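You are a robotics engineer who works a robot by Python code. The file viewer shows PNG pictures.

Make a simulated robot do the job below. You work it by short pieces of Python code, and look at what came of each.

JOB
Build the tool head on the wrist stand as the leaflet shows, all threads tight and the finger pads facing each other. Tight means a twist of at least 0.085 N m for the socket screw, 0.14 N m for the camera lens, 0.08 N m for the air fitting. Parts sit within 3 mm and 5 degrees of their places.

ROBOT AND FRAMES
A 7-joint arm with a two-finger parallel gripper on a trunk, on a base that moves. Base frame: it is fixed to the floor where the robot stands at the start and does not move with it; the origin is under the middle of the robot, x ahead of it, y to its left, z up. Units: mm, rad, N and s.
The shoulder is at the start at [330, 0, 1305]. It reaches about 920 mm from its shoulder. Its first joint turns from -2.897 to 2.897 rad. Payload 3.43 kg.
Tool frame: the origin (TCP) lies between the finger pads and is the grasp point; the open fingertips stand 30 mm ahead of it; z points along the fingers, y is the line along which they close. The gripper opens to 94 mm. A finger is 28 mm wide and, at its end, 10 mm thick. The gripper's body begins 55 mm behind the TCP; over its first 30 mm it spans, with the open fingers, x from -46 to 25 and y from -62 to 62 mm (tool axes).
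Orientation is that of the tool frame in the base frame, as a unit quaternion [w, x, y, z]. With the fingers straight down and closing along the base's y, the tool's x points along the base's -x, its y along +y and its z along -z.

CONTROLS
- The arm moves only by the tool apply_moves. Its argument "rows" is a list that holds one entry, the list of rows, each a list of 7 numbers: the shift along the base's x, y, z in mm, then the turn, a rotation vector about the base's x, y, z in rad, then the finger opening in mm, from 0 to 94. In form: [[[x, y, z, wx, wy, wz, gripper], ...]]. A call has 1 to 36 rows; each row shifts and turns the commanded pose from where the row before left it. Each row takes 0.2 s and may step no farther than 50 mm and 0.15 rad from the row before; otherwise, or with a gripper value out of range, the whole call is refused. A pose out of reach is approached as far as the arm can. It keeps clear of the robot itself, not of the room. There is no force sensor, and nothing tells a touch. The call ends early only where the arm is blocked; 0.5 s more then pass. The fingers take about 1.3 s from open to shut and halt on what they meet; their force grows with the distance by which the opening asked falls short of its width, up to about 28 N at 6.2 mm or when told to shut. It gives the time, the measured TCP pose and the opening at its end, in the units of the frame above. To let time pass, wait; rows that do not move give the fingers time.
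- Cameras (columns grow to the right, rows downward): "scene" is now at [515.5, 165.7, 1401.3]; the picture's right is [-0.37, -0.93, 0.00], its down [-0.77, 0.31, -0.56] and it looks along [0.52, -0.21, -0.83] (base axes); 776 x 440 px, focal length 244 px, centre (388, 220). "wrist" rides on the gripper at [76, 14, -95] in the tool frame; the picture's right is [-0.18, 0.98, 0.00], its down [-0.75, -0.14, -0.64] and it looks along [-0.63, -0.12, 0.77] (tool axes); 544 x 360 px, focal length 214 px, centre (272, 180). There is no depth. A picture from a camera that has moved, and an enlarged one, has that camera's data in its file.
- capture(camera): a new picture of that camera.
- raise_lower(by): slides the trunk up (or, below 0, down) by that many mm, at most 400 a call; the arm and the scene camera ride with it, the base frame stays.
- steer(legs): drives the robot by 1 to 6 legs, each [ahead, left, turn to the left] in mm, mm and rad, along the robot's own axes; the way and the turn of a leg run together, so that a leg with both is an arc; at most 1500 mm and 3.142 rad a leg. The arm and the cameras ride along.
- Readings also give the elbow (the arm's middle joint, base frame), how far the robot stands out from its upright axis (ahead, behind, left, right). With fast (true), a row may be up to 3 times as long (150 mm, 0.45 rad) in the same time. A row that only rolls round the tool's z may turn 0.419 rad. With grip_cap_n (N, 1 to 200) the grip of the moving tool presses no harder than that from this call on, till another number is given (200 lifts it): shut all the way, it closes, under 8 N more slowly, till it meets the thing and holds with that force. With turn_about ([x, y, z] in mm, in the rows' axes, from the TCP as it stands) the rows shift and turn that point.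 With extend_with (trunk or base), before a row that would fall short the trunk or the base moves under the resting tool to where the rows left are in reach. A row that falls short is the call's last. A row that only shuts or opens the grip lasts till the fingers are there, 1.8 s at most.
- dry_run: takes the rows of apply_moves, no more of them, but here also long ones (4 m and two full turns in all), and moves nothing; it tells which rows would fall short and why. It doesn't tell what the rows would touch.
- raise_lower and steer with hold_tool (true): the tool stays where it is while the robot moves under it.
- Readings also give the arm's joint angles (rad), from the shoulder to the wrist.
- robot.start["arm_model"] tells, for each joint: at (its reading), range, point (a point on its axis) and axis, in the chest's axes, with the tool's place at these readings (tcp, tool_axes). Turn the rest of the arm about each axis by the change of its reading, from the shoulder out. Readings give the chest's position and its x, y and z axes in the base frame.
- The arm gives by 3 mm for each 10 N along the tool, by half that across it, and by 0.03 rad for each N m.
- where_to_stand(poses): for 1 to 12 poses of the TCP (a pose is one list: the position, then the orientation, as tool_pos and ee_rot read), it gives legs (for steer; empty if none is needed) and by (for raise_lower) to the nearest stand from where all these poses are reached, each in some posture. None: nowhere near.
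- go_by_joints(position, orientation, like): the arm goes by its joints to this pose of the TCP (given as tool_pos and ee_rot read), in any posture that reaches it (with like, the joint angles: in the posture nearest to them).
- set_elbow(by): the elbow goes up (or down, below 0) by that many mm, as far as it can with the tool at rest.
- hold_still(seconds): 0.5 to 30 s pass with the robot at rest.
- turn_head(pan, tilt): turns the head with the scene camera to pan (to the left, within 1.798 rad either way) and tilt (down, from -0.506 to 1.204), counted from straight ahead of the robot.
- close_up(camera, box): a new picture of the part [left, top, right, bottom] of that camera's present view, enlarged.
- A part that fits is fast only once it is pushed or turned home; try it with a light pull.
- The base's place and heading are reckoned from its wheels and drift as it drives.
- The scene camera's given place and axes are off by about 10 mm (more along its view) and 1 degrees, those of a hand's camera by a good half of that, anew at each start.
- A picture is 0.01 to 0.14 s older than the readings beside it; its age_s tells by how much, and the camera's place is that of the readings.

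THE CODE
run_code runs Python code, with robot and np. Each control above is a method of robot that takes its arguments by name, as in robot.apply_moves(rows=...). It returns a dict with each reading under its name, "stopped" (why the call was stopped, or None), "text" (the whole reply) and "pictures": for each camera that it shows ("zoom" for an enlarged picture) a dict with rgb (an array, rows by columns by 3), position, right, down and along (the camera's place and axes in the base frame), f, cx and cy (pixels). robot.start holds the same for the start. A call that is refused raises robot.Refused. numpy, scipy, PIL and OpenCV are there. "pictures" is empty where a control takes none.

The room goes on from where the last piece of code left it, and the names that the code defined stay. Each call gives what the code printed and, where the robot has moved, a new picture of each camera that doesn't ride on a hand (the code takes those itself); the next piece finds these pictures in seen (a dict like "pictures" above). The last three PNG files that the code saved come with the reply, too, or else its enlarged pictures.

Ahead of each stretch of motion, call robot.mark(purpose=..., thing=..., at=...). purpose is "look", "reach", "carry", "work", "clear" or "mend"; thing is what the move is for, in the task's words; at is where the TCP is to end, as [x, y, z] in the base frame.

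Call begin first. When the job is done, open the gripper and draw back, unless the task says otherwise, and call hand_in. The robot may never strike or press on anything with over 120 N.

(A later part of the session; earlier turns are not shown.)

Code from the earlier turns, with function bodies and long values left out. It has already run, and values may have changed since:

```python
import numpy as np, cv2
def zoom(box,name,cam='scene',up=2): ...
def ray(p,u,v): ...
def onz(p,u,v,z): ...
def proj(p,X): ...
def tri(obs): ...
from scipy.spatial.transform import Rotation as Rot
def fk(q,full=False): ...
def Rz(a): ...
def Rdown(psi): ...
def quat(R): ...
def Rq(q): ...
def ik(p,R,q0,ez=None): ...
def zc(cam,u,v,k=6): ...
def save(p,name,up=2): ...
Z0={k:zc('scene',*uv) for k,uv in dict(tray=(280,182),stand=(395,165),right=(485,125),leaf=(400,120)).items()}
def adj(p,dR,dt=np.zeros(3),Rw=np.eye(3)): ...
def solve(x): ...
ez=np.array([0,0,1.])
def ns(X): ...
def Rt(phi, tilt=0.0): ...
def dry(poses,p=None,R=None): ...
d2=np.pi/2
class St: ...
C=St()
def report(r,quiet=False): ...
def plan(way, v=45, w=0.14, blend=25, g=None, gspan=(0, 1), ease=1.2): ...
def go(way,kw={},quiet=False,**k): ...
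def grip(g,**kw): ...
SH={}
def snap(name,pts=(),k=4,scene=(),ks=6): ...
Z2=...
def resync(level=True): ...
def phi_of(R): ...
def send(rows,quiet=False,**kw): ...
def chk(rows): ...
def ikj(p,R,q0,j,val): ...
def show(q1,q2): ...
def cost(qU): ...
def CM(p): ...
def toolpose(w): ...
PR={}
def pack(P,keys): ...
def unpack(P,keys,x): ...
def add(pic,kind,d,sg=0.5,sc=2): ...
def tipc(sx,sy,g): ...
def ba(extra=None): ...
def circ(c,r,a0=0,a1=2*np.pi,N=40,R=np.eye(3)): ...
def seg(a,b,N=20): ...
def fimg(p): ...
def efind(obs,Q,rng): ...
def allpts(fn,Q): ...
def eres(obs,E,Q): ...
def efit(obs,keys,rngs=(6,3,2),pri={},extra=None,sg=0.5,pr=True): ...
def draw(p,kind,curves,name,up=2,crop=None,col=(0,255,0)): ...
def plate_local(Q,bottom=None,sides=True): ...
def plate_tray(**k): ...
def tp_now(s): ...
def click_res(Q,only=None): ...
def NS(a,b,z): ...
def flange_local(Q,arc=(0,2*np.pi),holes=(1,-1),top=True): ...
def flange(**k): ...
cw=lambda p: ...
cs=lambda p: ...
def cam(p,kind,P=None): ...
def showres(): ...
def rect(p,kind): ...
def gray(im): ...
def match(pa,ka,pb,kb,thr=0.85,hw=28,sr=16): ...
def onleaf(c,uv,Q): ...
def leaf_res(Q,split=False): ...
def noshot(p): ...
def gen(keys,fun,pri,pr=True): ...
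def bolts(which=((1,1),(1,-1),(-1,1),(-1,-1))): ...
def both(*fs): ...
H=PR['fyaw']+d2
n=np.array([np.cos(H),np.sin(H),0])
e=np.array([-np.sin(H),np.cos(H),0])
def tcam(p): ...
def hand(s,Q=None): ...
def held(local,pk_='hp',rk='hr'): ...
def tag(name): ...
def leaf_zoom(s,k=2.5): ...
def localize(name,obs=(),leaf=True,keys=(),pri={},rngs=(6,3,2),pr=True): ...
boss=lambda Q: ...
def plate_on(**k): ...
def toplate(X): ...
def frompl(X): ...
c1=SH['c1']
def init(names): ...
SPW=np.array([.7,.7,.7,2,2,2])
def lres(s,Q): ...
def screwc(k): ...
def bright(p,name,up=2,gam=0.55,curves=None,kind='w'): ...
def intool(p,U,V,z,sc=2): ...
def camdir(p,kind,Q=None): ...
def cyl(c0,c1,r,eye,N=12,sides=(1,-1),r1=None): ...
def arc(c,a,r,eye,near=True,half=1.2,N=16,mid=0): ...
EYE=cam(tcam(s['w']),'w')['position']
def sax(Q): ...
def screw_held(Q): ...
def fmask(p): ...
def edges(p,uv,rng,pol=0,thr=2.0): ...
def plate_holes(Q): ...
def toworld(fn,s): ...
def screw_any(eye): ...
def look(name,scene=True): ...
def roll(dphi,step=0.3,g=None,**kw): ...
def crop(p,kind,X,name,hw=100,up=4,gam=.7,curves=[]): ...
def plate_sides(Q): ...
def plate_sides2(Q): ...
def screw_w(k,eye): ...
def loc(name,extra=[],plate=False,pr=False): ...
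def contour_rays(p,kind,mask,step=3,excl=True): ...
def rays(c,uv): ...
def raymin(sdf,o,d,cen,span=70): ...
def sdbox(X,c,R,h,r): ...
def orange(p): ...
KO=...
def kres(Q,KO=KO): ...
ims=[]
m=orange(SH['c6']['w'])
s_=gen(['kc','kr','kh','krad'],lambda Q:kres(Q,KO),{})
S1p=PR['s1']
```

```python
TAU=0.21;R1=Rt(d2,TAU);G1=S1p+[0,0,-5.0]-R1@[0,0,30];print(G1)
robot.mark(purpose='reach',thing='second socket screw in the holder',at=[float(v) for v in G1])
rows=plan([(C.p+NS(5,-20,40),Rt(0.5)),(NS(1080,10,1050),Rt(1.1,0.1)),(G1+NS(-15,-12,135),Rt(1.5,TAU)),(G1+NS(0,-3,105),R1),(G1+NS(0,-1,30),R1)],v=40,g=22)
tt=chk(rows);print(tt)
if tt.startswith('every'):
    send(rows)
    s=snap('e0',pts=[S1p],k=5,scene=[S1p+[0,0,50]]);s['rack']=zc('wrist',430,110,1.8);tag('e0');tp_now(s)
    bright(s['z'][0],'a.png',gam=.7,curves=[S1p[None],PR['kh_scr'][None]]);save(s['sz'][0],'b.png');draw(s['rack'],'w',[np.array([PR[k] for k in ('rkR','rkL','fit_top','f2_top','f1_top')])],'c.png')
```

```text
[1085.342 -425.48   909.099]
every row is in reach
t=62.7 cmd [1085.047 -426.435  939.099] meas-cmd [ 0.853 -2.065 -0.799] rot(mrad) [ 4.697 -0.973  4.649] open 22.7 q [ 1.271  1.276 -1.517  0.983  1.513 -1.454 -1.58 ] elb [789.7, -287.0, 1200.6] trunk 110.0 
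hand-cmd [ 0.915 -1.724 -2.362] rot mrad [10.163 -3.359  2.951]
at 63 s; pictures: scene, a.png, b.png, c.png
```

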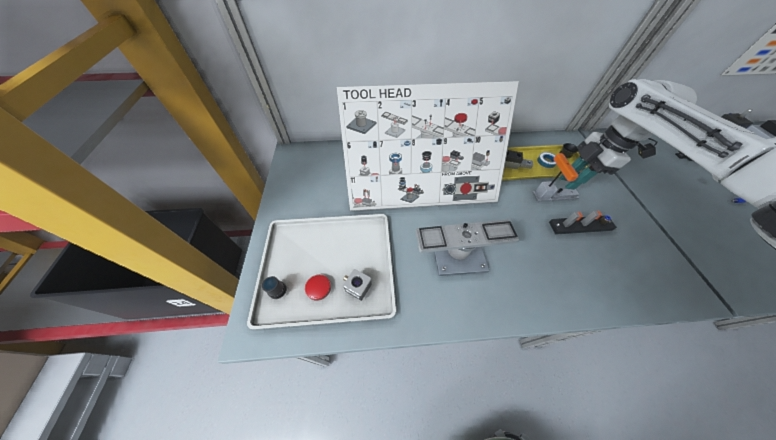

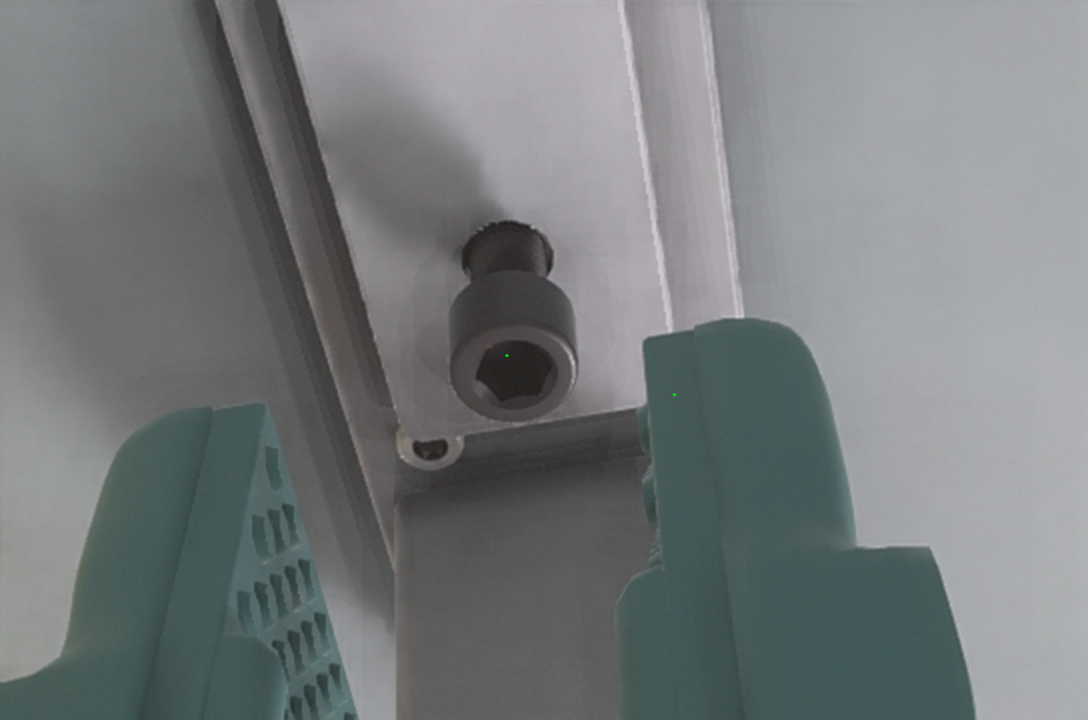

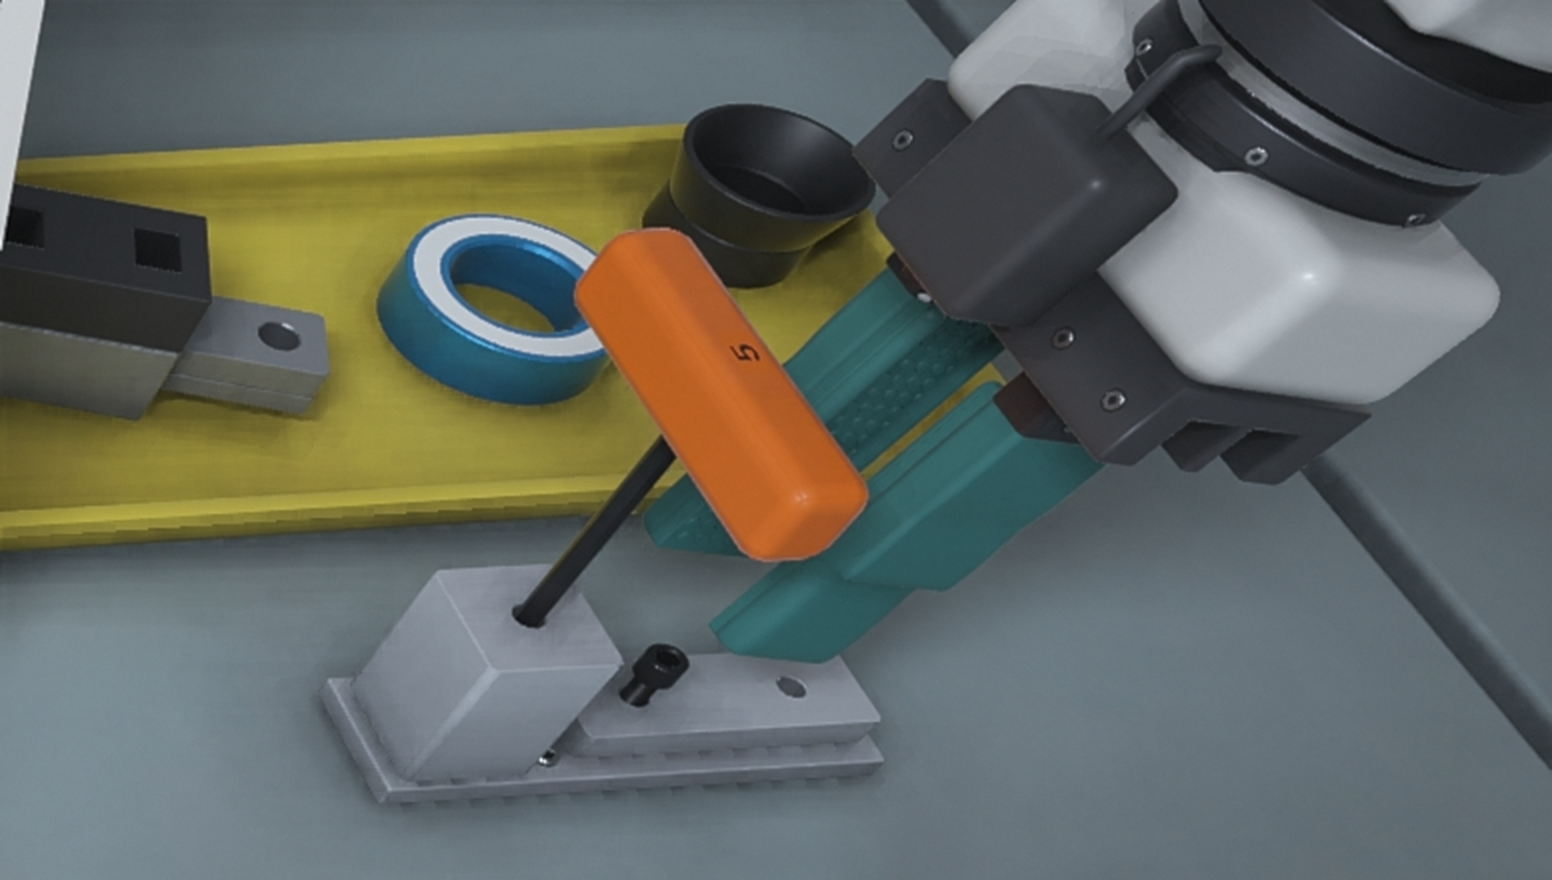

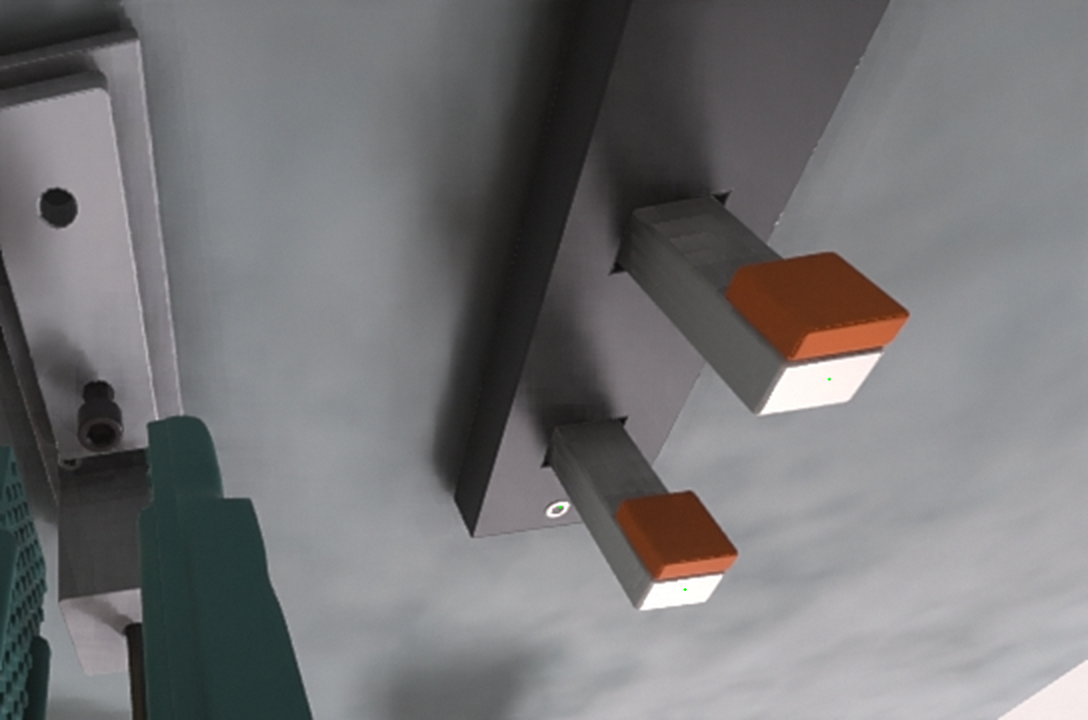

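```python
def locclick(name,obs,sg=0.7):
    k='d_'+name
    def f(Q): return np.concatenate([(proj(cam(p,'w',Q),X)-np.array(uv)/2)/sg for p,X,uv in obs])
    r=gen([k],f,{k:(np.zeros(6),SPW)},pr=False);s=SH[name];t,R=hand(s)
    print('res',np.round(r.fun[:2*len(obs)]*sg,1),'d',PR[k],'hand-cmd',t-s['cp'],'rot',Rot.from_matrix(R@s['cR'].T).as_rotvec()*1000);return t,R
t,R=locclick('e0',[(s['z'][0],S1p,(514,375)),(s['rack'],PR['rkL'],(557,509)),(s['rack'],PR['f2_top'],(821,383)),(s['rack'],PR['f1_top'],(681,592))])
tg=C.p+(S1p+[0,0,-5.0]-(t+R@[0,0,30]));print(tg)
go([(np.r_[tg[:2],925],C.R),(tg,C.R)],g=18,v=10,blend=8)
s=snap('e1',pts=[S1p],k=6,scene=[S1p+[0,0,50]]);s['rack']=zc('wrist',450,120,1.8);tag('e1');tp_now(s)
bright(s['z'][0],'a.png',gam=.7,curves=[S1p[None]]);save(s['sz'][0],'b.png');draw(s['rack'],'w',[np.array([PR[k] for k in ('rkR','rkL','fit_top','f2_top','f1_top')])],'c.png')
```

```text
res [-0.2 -0.5  0.5  0.5  0.   1.2  0.2 -0.1] d [-0.014 -1.941  0.517  0.168  4.873 -1.715] hand-cmd [ 0.677 -3.723 -2.032] rot [10.335  1.506  1.211]
[1084.717 -422.062  911.069]
t=63.9 cmd [1084.717 -422.062  911.069] meas-cmd [-0.517 -1.238 -1.969] rot(mrad) [6.469 0.332 3.219] open 17.5 q [ 1.262  1.257 -1.557  0.965  1.522 -1.407 -1.587] elb [790.5, -280.7, 1188.2] trunk 110.0 
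hand-cmd [ 0.918 -1.372 -0.978] rot mrad [ 9.546 -1.043  2.329]
at 64 s; pictures: scene, a.png, b.png, c.png
```

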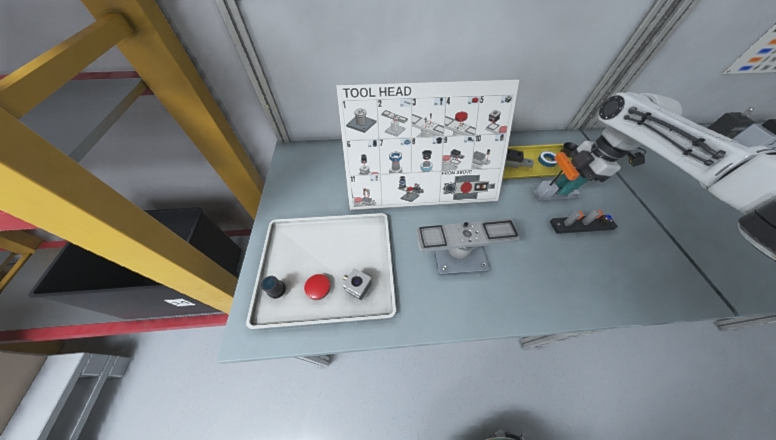

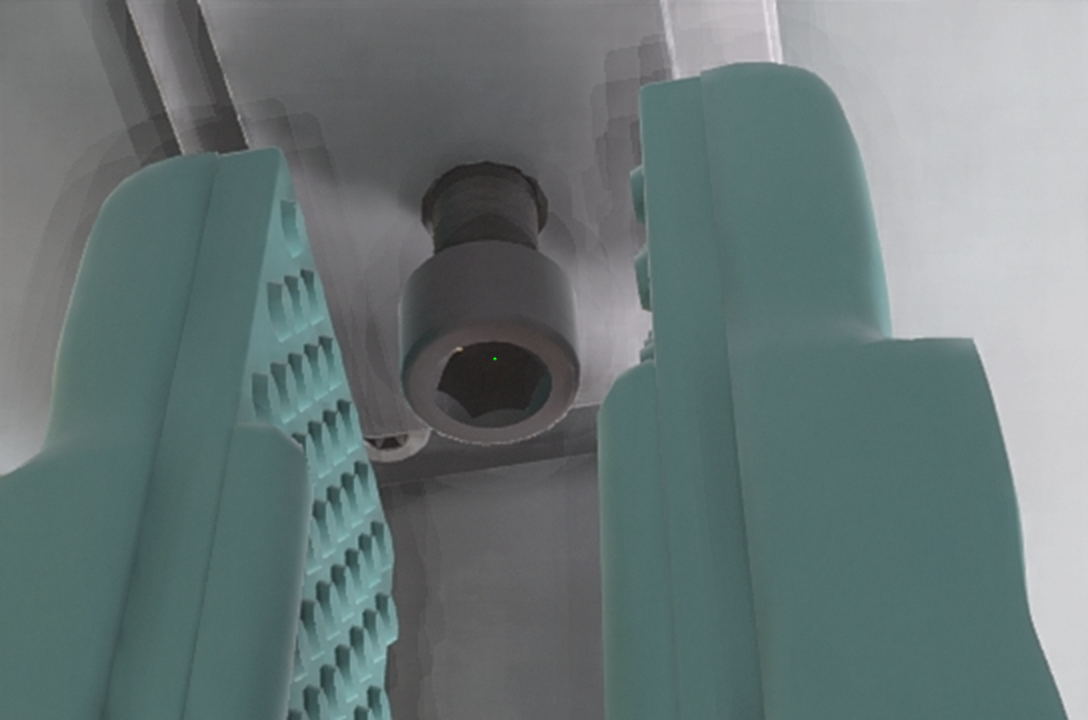

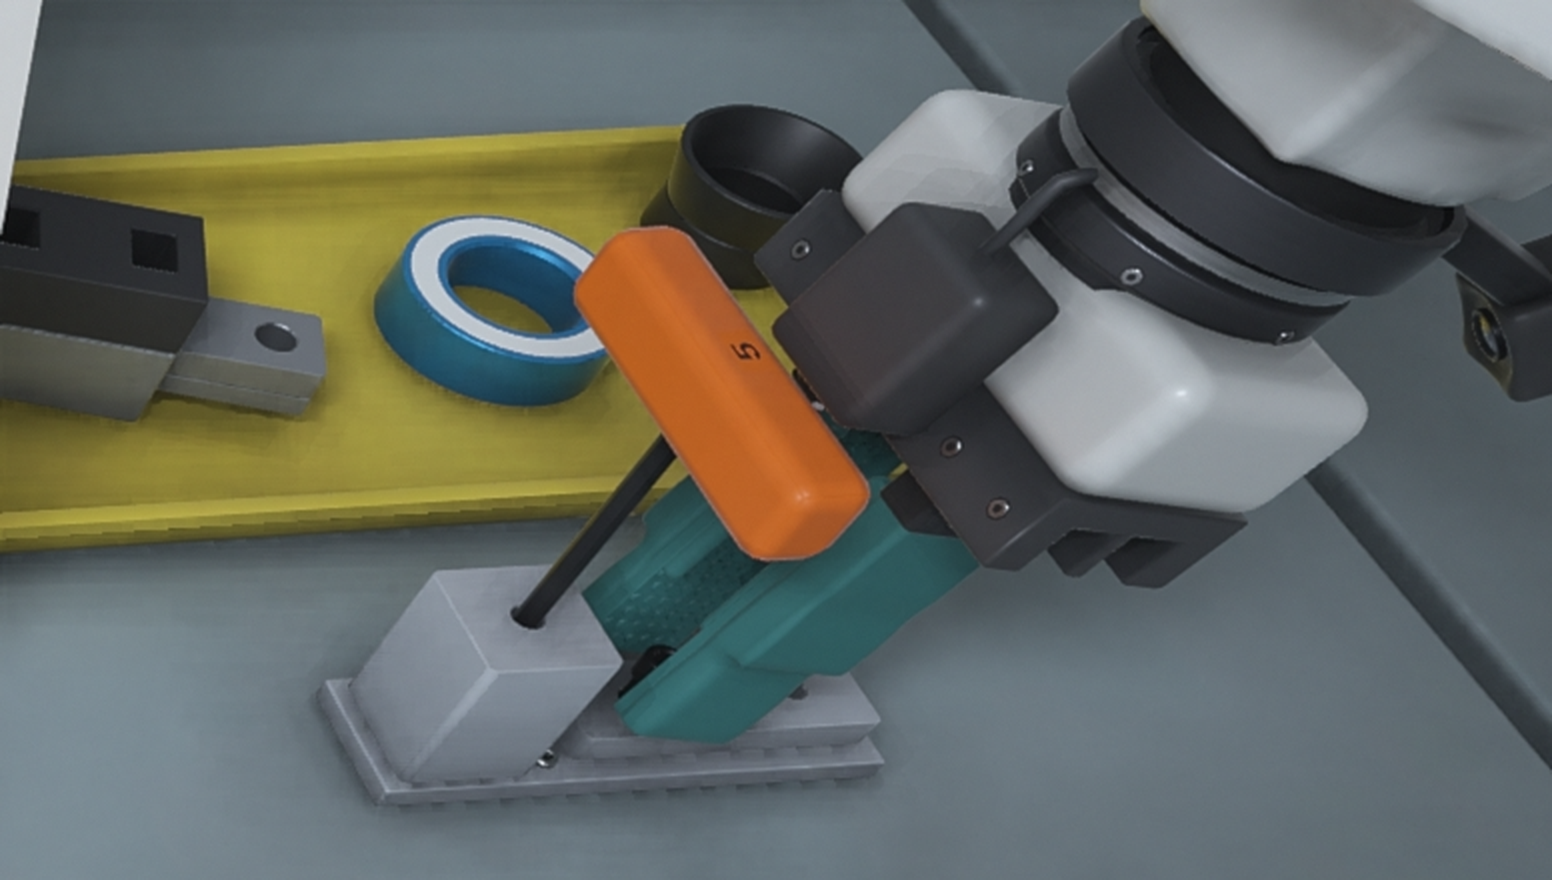

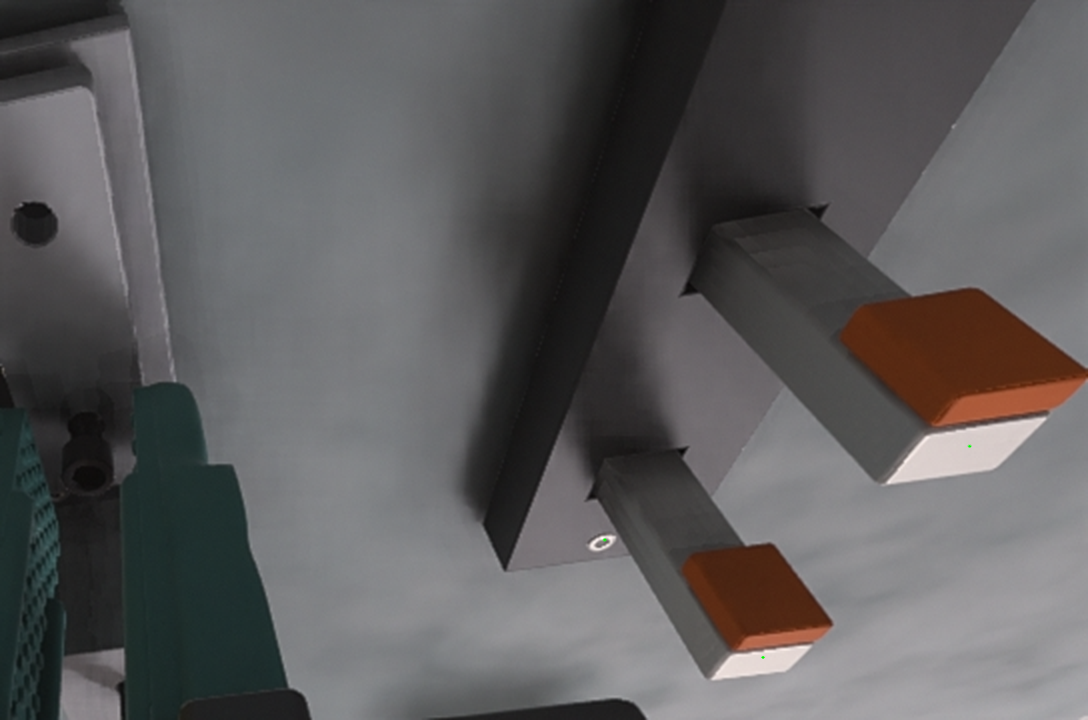

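```python
t,R=locclick('e1',[(s['z'][0],S1p,(492,383)),(s['rack'],PR['rkL'],(601,543)),(s['rack'],PR['f2_top'],(967,451)),(s['rack'],PR['f1_top'],(761,661))])
X=R.T@(S1p-t);print('head top in tool',X,'axis in tool',R.T@-ez);AXT=R.T@-ez;HT=X.copy()
d=R@[0,X[1]+0.3,0]
send([list(d)+[0,0,0,14],[0,0,0,0,0,0,0]])
HN=PR['fc']-19*n;HN[2]=944.7
robot.mark(purpose='carry',thing='second socket screw to the near hole of the plate',at=[float(v) for v in HN+[0,0,35]])
if 8<C.r['opening']<10.5:
    go([(C.p+[0,0,28],C.R)],v=10)
    s=snap('e2',pts=[(268,150)],k=6,scene=[S1p+[0,0,50]]);tag('e2');tp_now(s)
    bright(s['z'][0],'a.png');save(s['sz'][0],'b.png')
```

```text
res [-0.1 -0.4  0.9  0.3 -0.4  0.4  0.3  0.1] d [-0.045 -0.605 -0.679 -0.052  5.896 -0.723] hand-cmd [ 0.484 -2.01  -1.903] rot [9.5   4.85  1.578]
head top in tool [ 0.437 -0.74  24.894] axis in tool [ 0.216 -0.007  0.976]
t=64.7 cmd [1085.138 -422.191  911.066] meas-cmd [ 0.862 -0.209 -0.566] rot(mrad) [6.469 0.332 3.219] open 9.2 q [ 1.262  1.257 -1.557  0.969  1.52  -1.408 -1.583] elb [790.5, -280.7, 1188.2] trunk 110.0 
t=65.9 cmd [1085.138 -422.191  939.066] meas-cmd [ 0.962  0.891 -1.866] rot(mrad) [6.469 0.332 3.219] open 9.1 q [ 1.292  1.285 -1.536  1.037  1.524 -1.45  -1.543] elb [781.7, -290.0, 1202.7] trunk 110.0 
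hand-cmd [ 0.049  1.67  -1.116] rot mrad [ 6.849 -0.927  2.808]
at 66 s; pictures: scene, a.png, b.png
```

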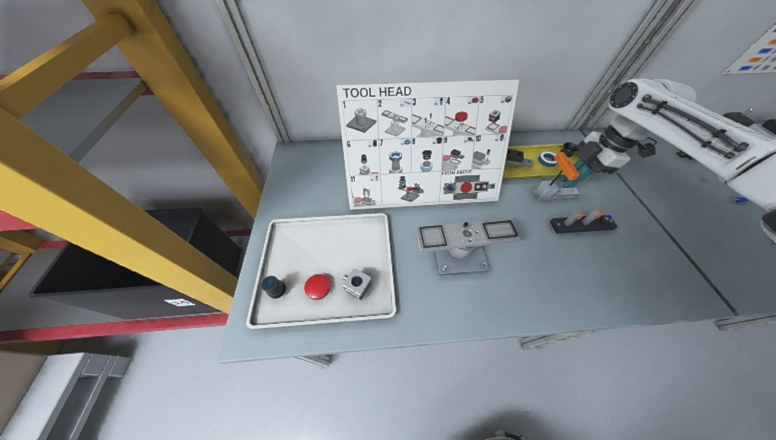

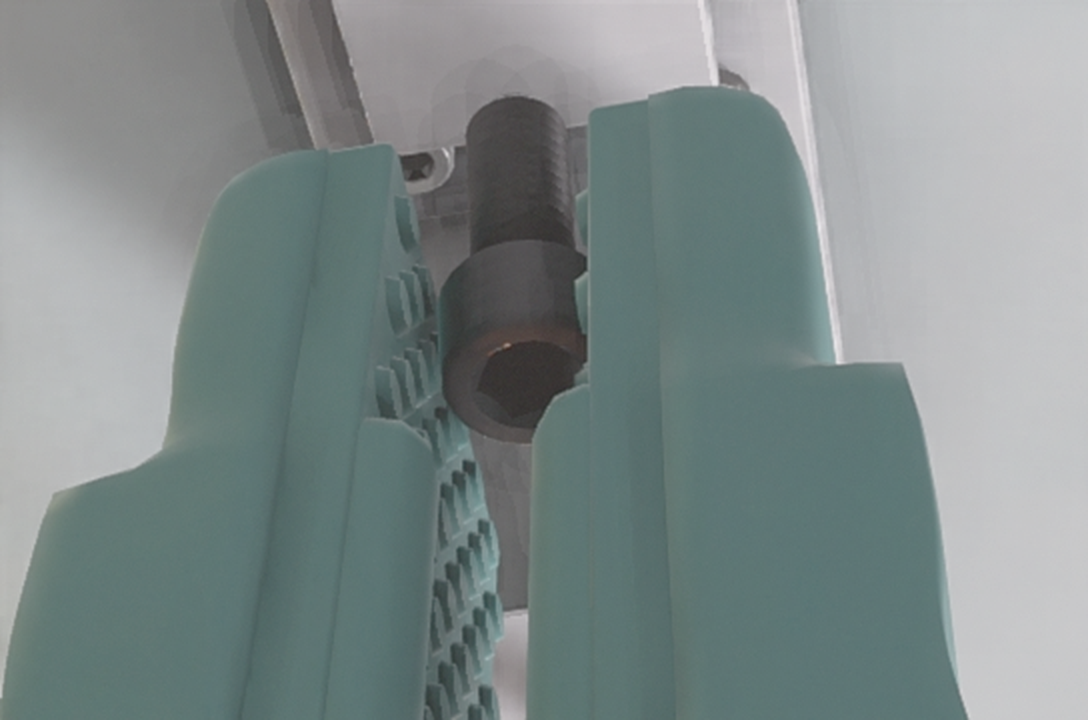

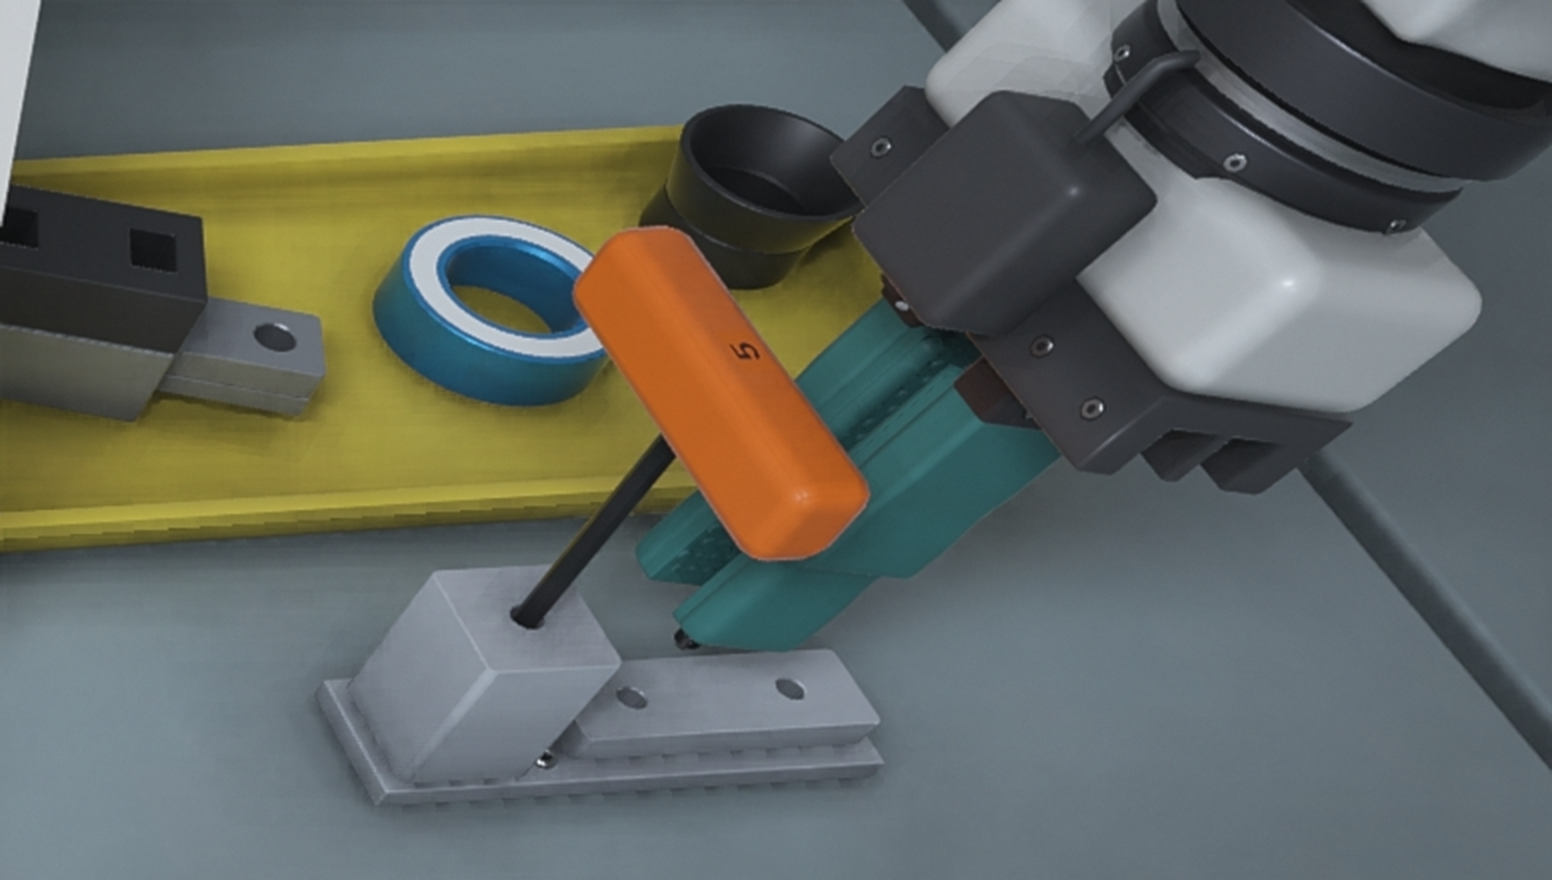

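```python
PR.update(sp=HT+[0,0.3,0],stl=AXT[:2]/AXT[2],sL=20.6)
p=tcam(s['z'][0])
def screw_h2(Q):
    a=sax(Q);c=Q['sp']
    return [arc(c+0.5*a,a,4.9,EYE,False,0.7,14,mid=0.6),arc(c+5.4*a,a,4.9,EYE,True,1.0,14),arc(c+(Q['sL']-0.6)*a,a,2.95,EYE,True,1.3,18)]+cyl(c+10*a,c+19*a,2.95,EYE,8)+cyl(c+1*a,c+5*a,4.9,EYE,6)
efit([(p,'w',screw_h2)],['sp','stl'],pri={'sp':(PR['sp'].copy(),np.array([3,3,.02]))},rngs=(8,4,3));bright(p,'a.png',curves=screw_h2(PR))
tipT=PR['sp']+PR['sL']*sax(PR);print(tipT)
tau2=np.arctan(PR['stl'][0]);R1=Rt(d2,tau2);print(R1@sax(PR))
HNp=frompl([0,-19,0]);HNa=(HN+HNp)/2;HNa[2]=944.7;print(HNp-HN)
tg=HNa+[0,0,4.0]-R1@tipT-[0.9,1.0,-1.0]
rows=plan([(C.p+NS(-5,-6,85),C.R),(NS(1075,-60,1052),C.R),(NS(995,190,1035),R1),(tg+[0,0,18],R1),(tg,R1)],v=40,blend=20)
tt=chk(rows);print(tt)
if tt.startswith('every'):
    send(rows);s=look('e3');t,R=loc('e3');print('tip-hole',t+R@tipT-HNa,R@sax(PR))
    bright(s['z'][0],'b.png',gam=.7,curves=plate_holes(PR));crop(s['sz'][0],'s',HN,'c.png',curves=toworld(screw_any(R.T@(cam(s['s'],'s')['position']-t)),s)(PR))
```

```text
med|res| px [0.16] n [47]
   sp [ 1.269 -0.171 24.895] +- [0.026 0.046 0.02 ]
   stl [ 0.221 -0.014] +- [0.002 0.003]
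[ 5.704 -0.446 45.01 ]
[ 0.013 -0.004 -1.   ]
[-0.42  -0.147  0.003]
every row is in reach
t=69.2 cmd [1012.028  -51.508  994.882] meas-cmd [1.272 0.208 0.218] rot(mrad) [ 7.725 -1.343  0.28 ] open 9.1 q [ 1.461  1.216 -1.754  2.381  1.271 -1.496 -0.342] elb [723.1, -296.4, 1170.7] trunk 110.0 
leaf pts 53 d [ 0.103 -0.959 -0.897 -0.113 -1.733  0.099] hand [1013.09   -51.431  994.02 ] hand-cmd [ 1.062  0.078 -0.862] rot [ 5.339 -4.224 -0.6  ]
tip-hole [ 0.355 -0.683  4.167] [ 0.017  0.001 -1.   ]
at 69 s; pictures: scene, a.png, b.png, c.png
```

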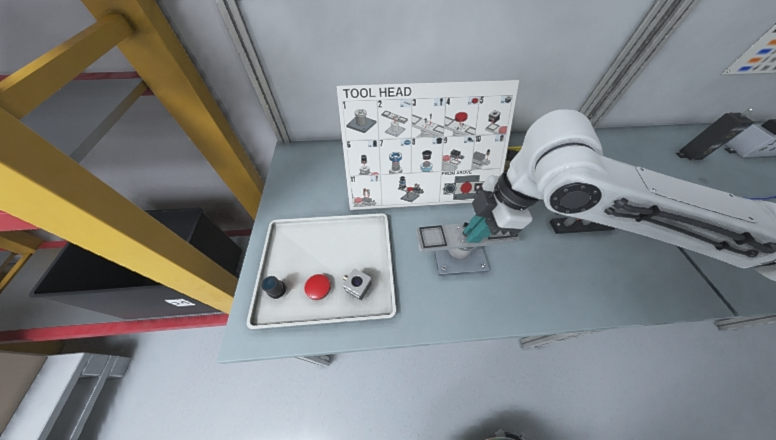

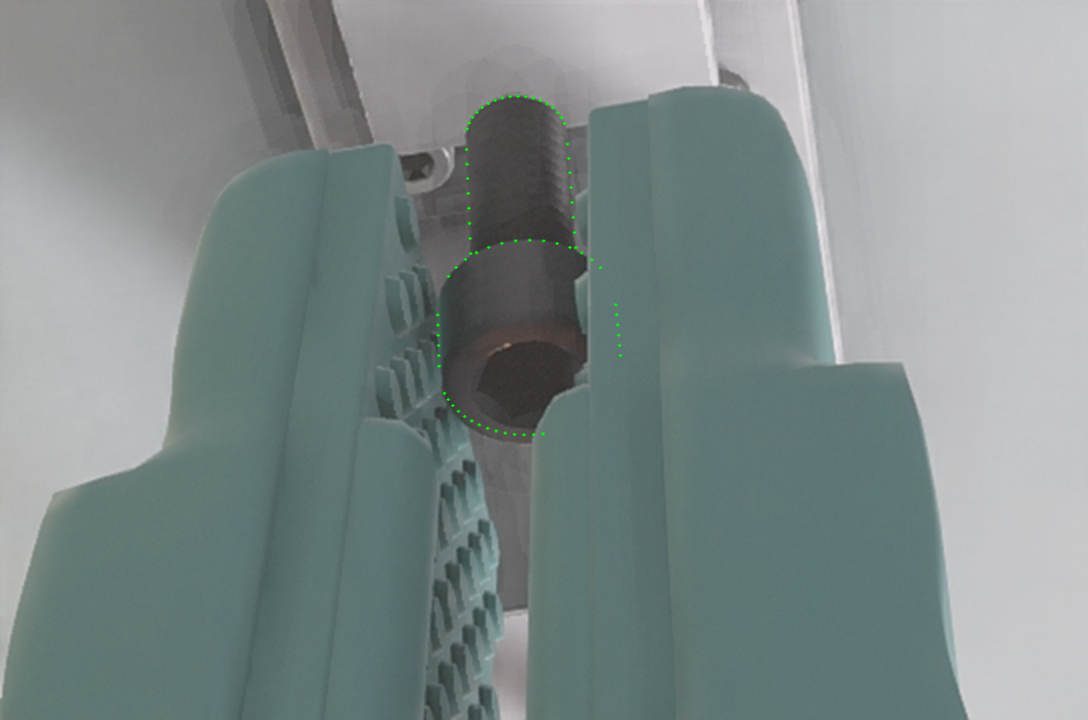

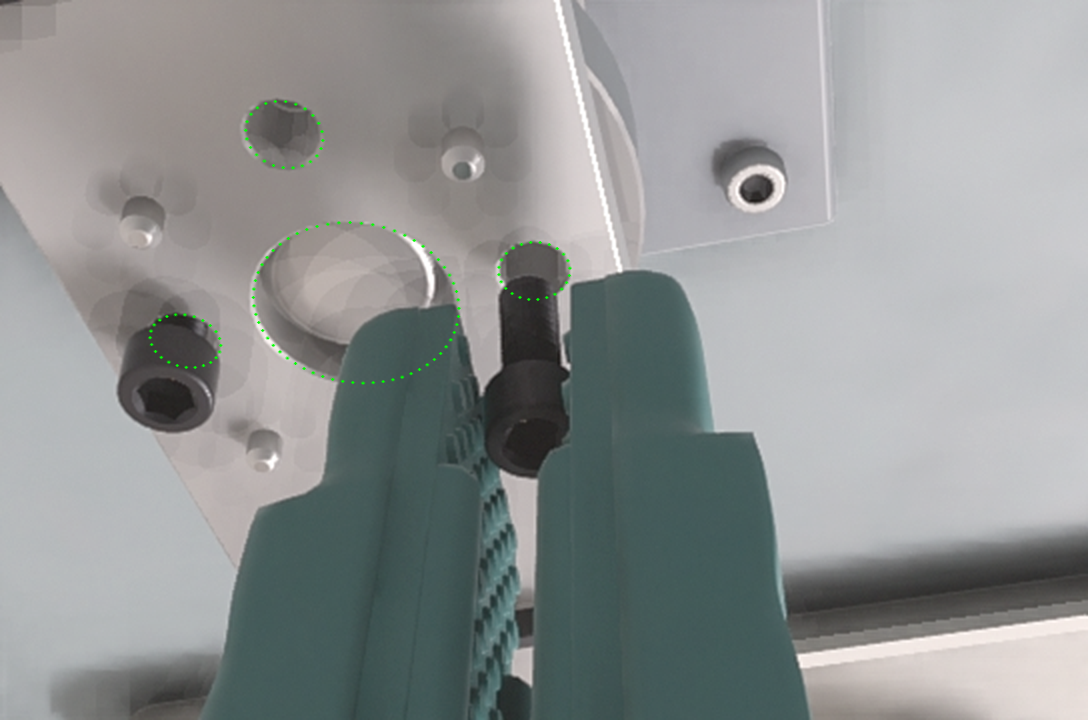

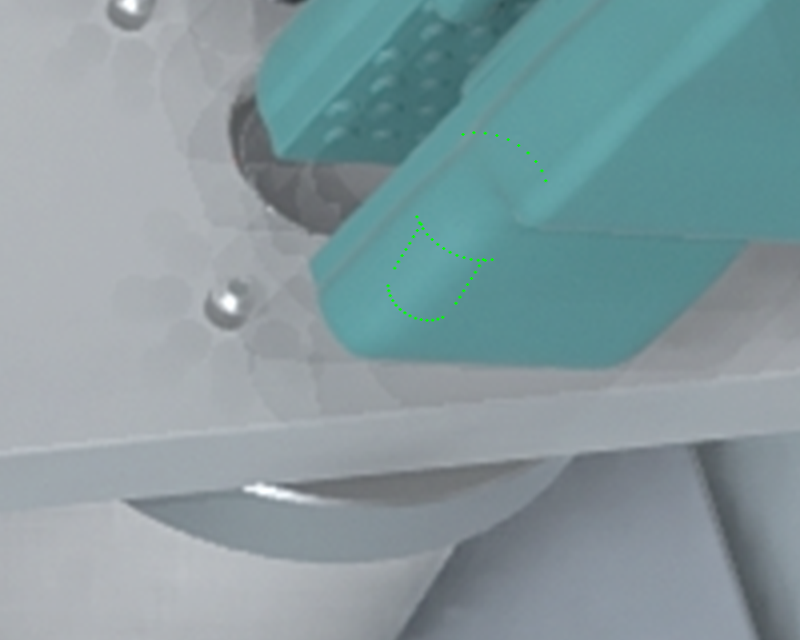

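```python
er=t+R@tipT-HNa
send([[-er[0]-0.1,-er[1],-1.5,0,0,0,0],[0,0,-2,0,0,0,0],[0,0,-3,0,0,0,0],[0,0,-3,0,0,0,0],[0,0,-2,0,0,0,0]])
s=look('e4');t,R=loc('e4');print('tip-hole',t+R@tipT-HNa,R@sax(PR),'corner',(t+R@[14,0,30])[2]-944.7)
bright(s['tip'],'a.png',gam=.6,curves=plate_holes(PR)+toworld(screw_h2,s)(PR))
```

```text
t=70.5 cmd [1011.573  -50.826  983.382] meas-cmd [-0.573  0.126 -0.882] rot(mrad) [ 4.947 -0.923  0.234] open 9.1 q [ 1.47   1.199 -1.785  2.37   1.237 -1.485 -0.353] elb [719.3, -293.9, 1160.5] trunk 110.0 
leaf pts 47 d [ 0.406 -0.507 -1.04  -0.996 -0.616  1.092] hand [1011.908  -51.566  981.992] hand-cmd [ 0.335 -0.74  -1.391] rot [ 4.113 -4.554 -0.406]
tip-hole [-0.812 -0.876 -7.866] [ 0.017  0.    -1.   ] corner 4.943084360737771
at 71 s; pictures: scene, a.png
```

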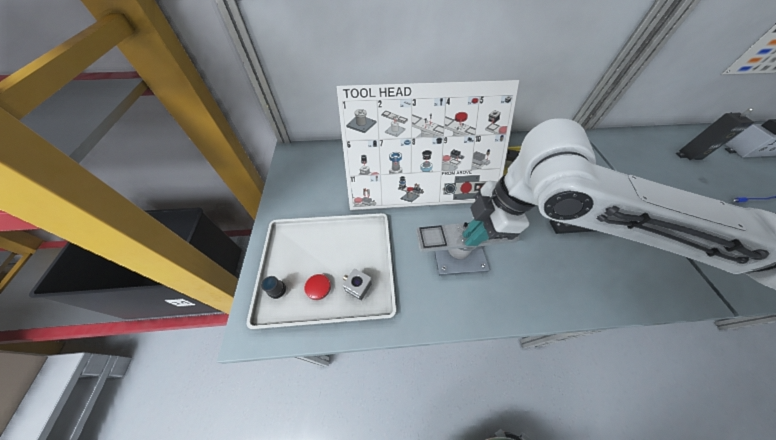

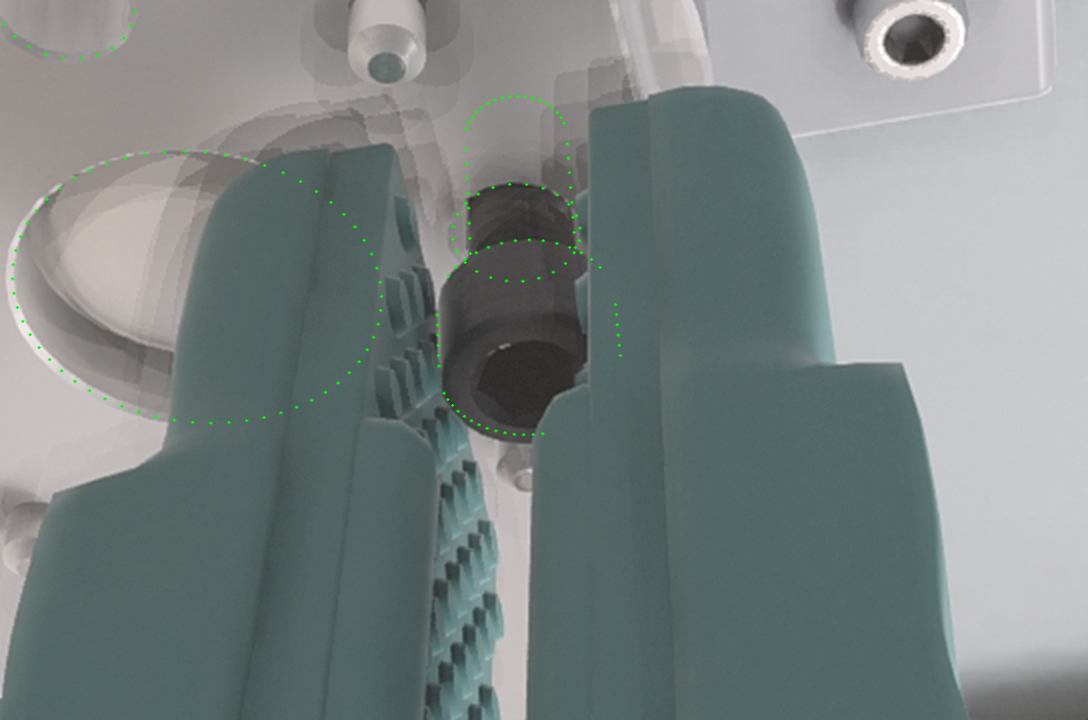

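```python
robot.mark(purpose='clear',thing='second socket screw',at=[float(v) for v in C.p+[0,0,12]])
send([[0,0,0,0,0,0,17]],quiet=True)
robot.mark(purpose='mend',thing='square the adapter plate before the screws are tightened',at=[1032.9,-52.2,969])
Rq_=Rt(d2);cen=PR['fc'].copy()
go([(C.p+[0,0,12],C.R),(np.r_[cen[:2]-[0.8,0.6],998],Rq_)],g=68,v=10,w=0.06,gspan=(0.15,0.8),blend=8)
s=look('e5');t,R=loc('e5');print('hand-centre',t-cen)
bright(s['z'][0],'a.png',gam=.7,curves=plate_holes(PR))
```

```text
t=73.3 cmd [1032.134  -52.846  998.   ] meas-cmd [-0.234 -0.154 -1.7  ] rot(mrad) [ 1.187 -1.61  -0.936] open 68.7 q [ 1.29   1.293 -1.758  2.323  1.243 -1.627 -0.22 ] elb [782.4, -286.2, 1194.3] trunk 110.0 
leaf pts 25 d [ 0.286 -1.382  0.021  0.02  -0.729  0.307] hand [1033.073  -52.569  997.114] hand-cmd [ 0.939  0.277 -0.886] rot [ 0.908 -2.141 -1.384]
hand-centre [ 0.139 -0.323 64.523]
at 73 s; pictures: scene, a.png
```

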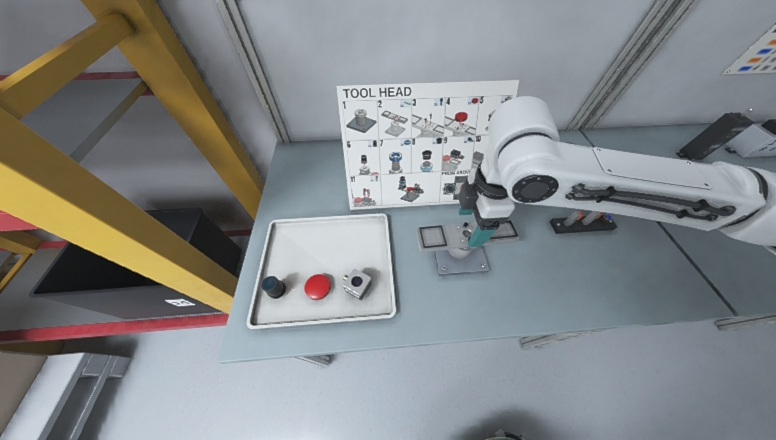

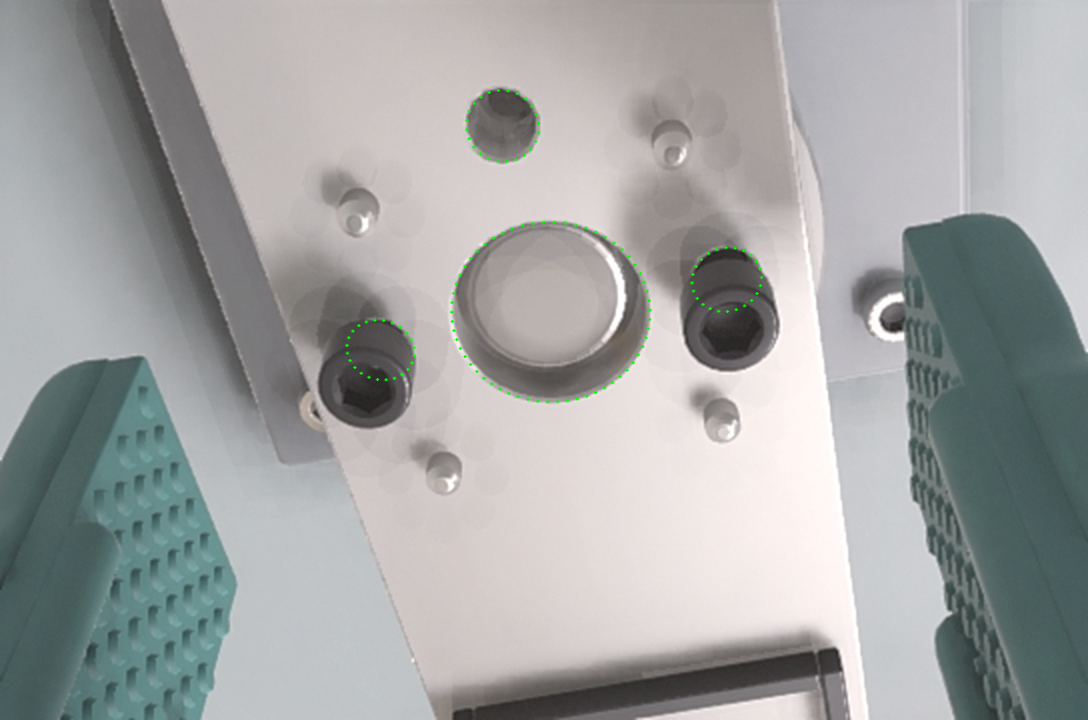

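```python
go([(C.p+[-0.1,0.2,-28],C.R)],g=64,v=10)
send([[0,0,0,0,0,0,0],[0,0,0,0,0,0,0]])
robot.mark(purpose='clear',thing='adapter plate',at=[float(v) for v in C.p+[0,0,30]])
send([[0,0,0,0,0,0,66]],quiet=True)
go([(C.p+[0,0,30],C.R)],v=15)
s=look('e6')
def plate_sidesW(Q): return [c@Rz(Q['pyaw2']).T+Q['pc2'] for c in [seg([-40,-28,-.3],[35,-28,-.3],40),seg([-40,27.7,-.1],[25,27.7,-.1],40)]]
def plate_h2(Q): return [c@Rz(Q['pyaw2']).T+Q['pc2'] for c in [circ([0,0,0],10.6,N=60),circ([21,0,0],3.55,N=24)]]
PR['pyaw2']=PR['fyaw']
t,R=localize('e6',[(s['z'][0],'w',both(plate_h2,plate_sidesW)),(s['bolt'],'w',bolts()),(s['sz'][0],'s',plate_sides2)],keys=['pc2','pyaw2'],pri={'pc2':(PR['fc']+[0,0,12.1],np.array([1,1,.1]))},rngs=(8,4,2))
print(PR['pc2']-PR['fc'],PR['pyaw2']-PR['fyaw'])
bright(s['z'][0],'a.png',gam=.7,curves=both(plate_h2,plate_sidesW)(PR));draw(s['sz'][0],'s',both(plate_h2,plate_sides2)(PR),'b.png')
```

```text
t=75.3 cmd [1032.034  -52.646  970.   ] meas-cmd [ 1.266 -1.254 -0.9  ] rot(mrad) [ 1.187 -1.61  -0.936] open 69.0 q [ 1.297  1.255 -1.822  2.29   1.171 -1.595 -0.241] elb [775.1, -284.8, 1179.9] trunk 110.0 
t=76.3 cmd [1032.034  -52.646  970.   ] meas-cmd [-0.434 -0.954 -1.8  ] rot(mrad) [ 1.187 -1.61  -0.936] open 56.1 q [ 1.297  1.253 -1.824  2.292  1.169 -1.595 -0.241] elb [775.1, -284.8, 1179.9] trunk 110.0 
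t=78.4 cmd [1032.034  -52.646 1000.   ] meas-cmd [-1.234  0.046 -0.3  ] rot(mrad) [ 2.797 -0.423 -0.936] open 66.0 q [ 1.293  1.302 -1.756  2.33   1.25  -1.623 -0.218] elb [777.4, -289.0, 1198.6] trunk 110.0 
med|res| px [0.37, 0.38, 0.36] n [160, 46, 48]
   d_e6 [ 0.884 -1.645  0.422  0.891  0.415  1.27 ] +- [0.19  0.321 0.216 1.353 0.89  0.649]
   pc2 [1033.327  -52.615  944.741] +- [0.102 0.151 0.117]
   pyaw2 -1.8677 +- 0.001
leaf pts 26 d [ 0.884 -1.645  0.423  0.891  0.415  1.27 ] hand [1032.033  -53.879  999.049] hand-cmd [-0.    -1.233 -0.951] rot [ 4.099 -2.75  -0.049]
[ 0.394 -0.369 12.15 ] 0.0031092254814766296
at 78 s; pictures: scene, a.png, b.png
```

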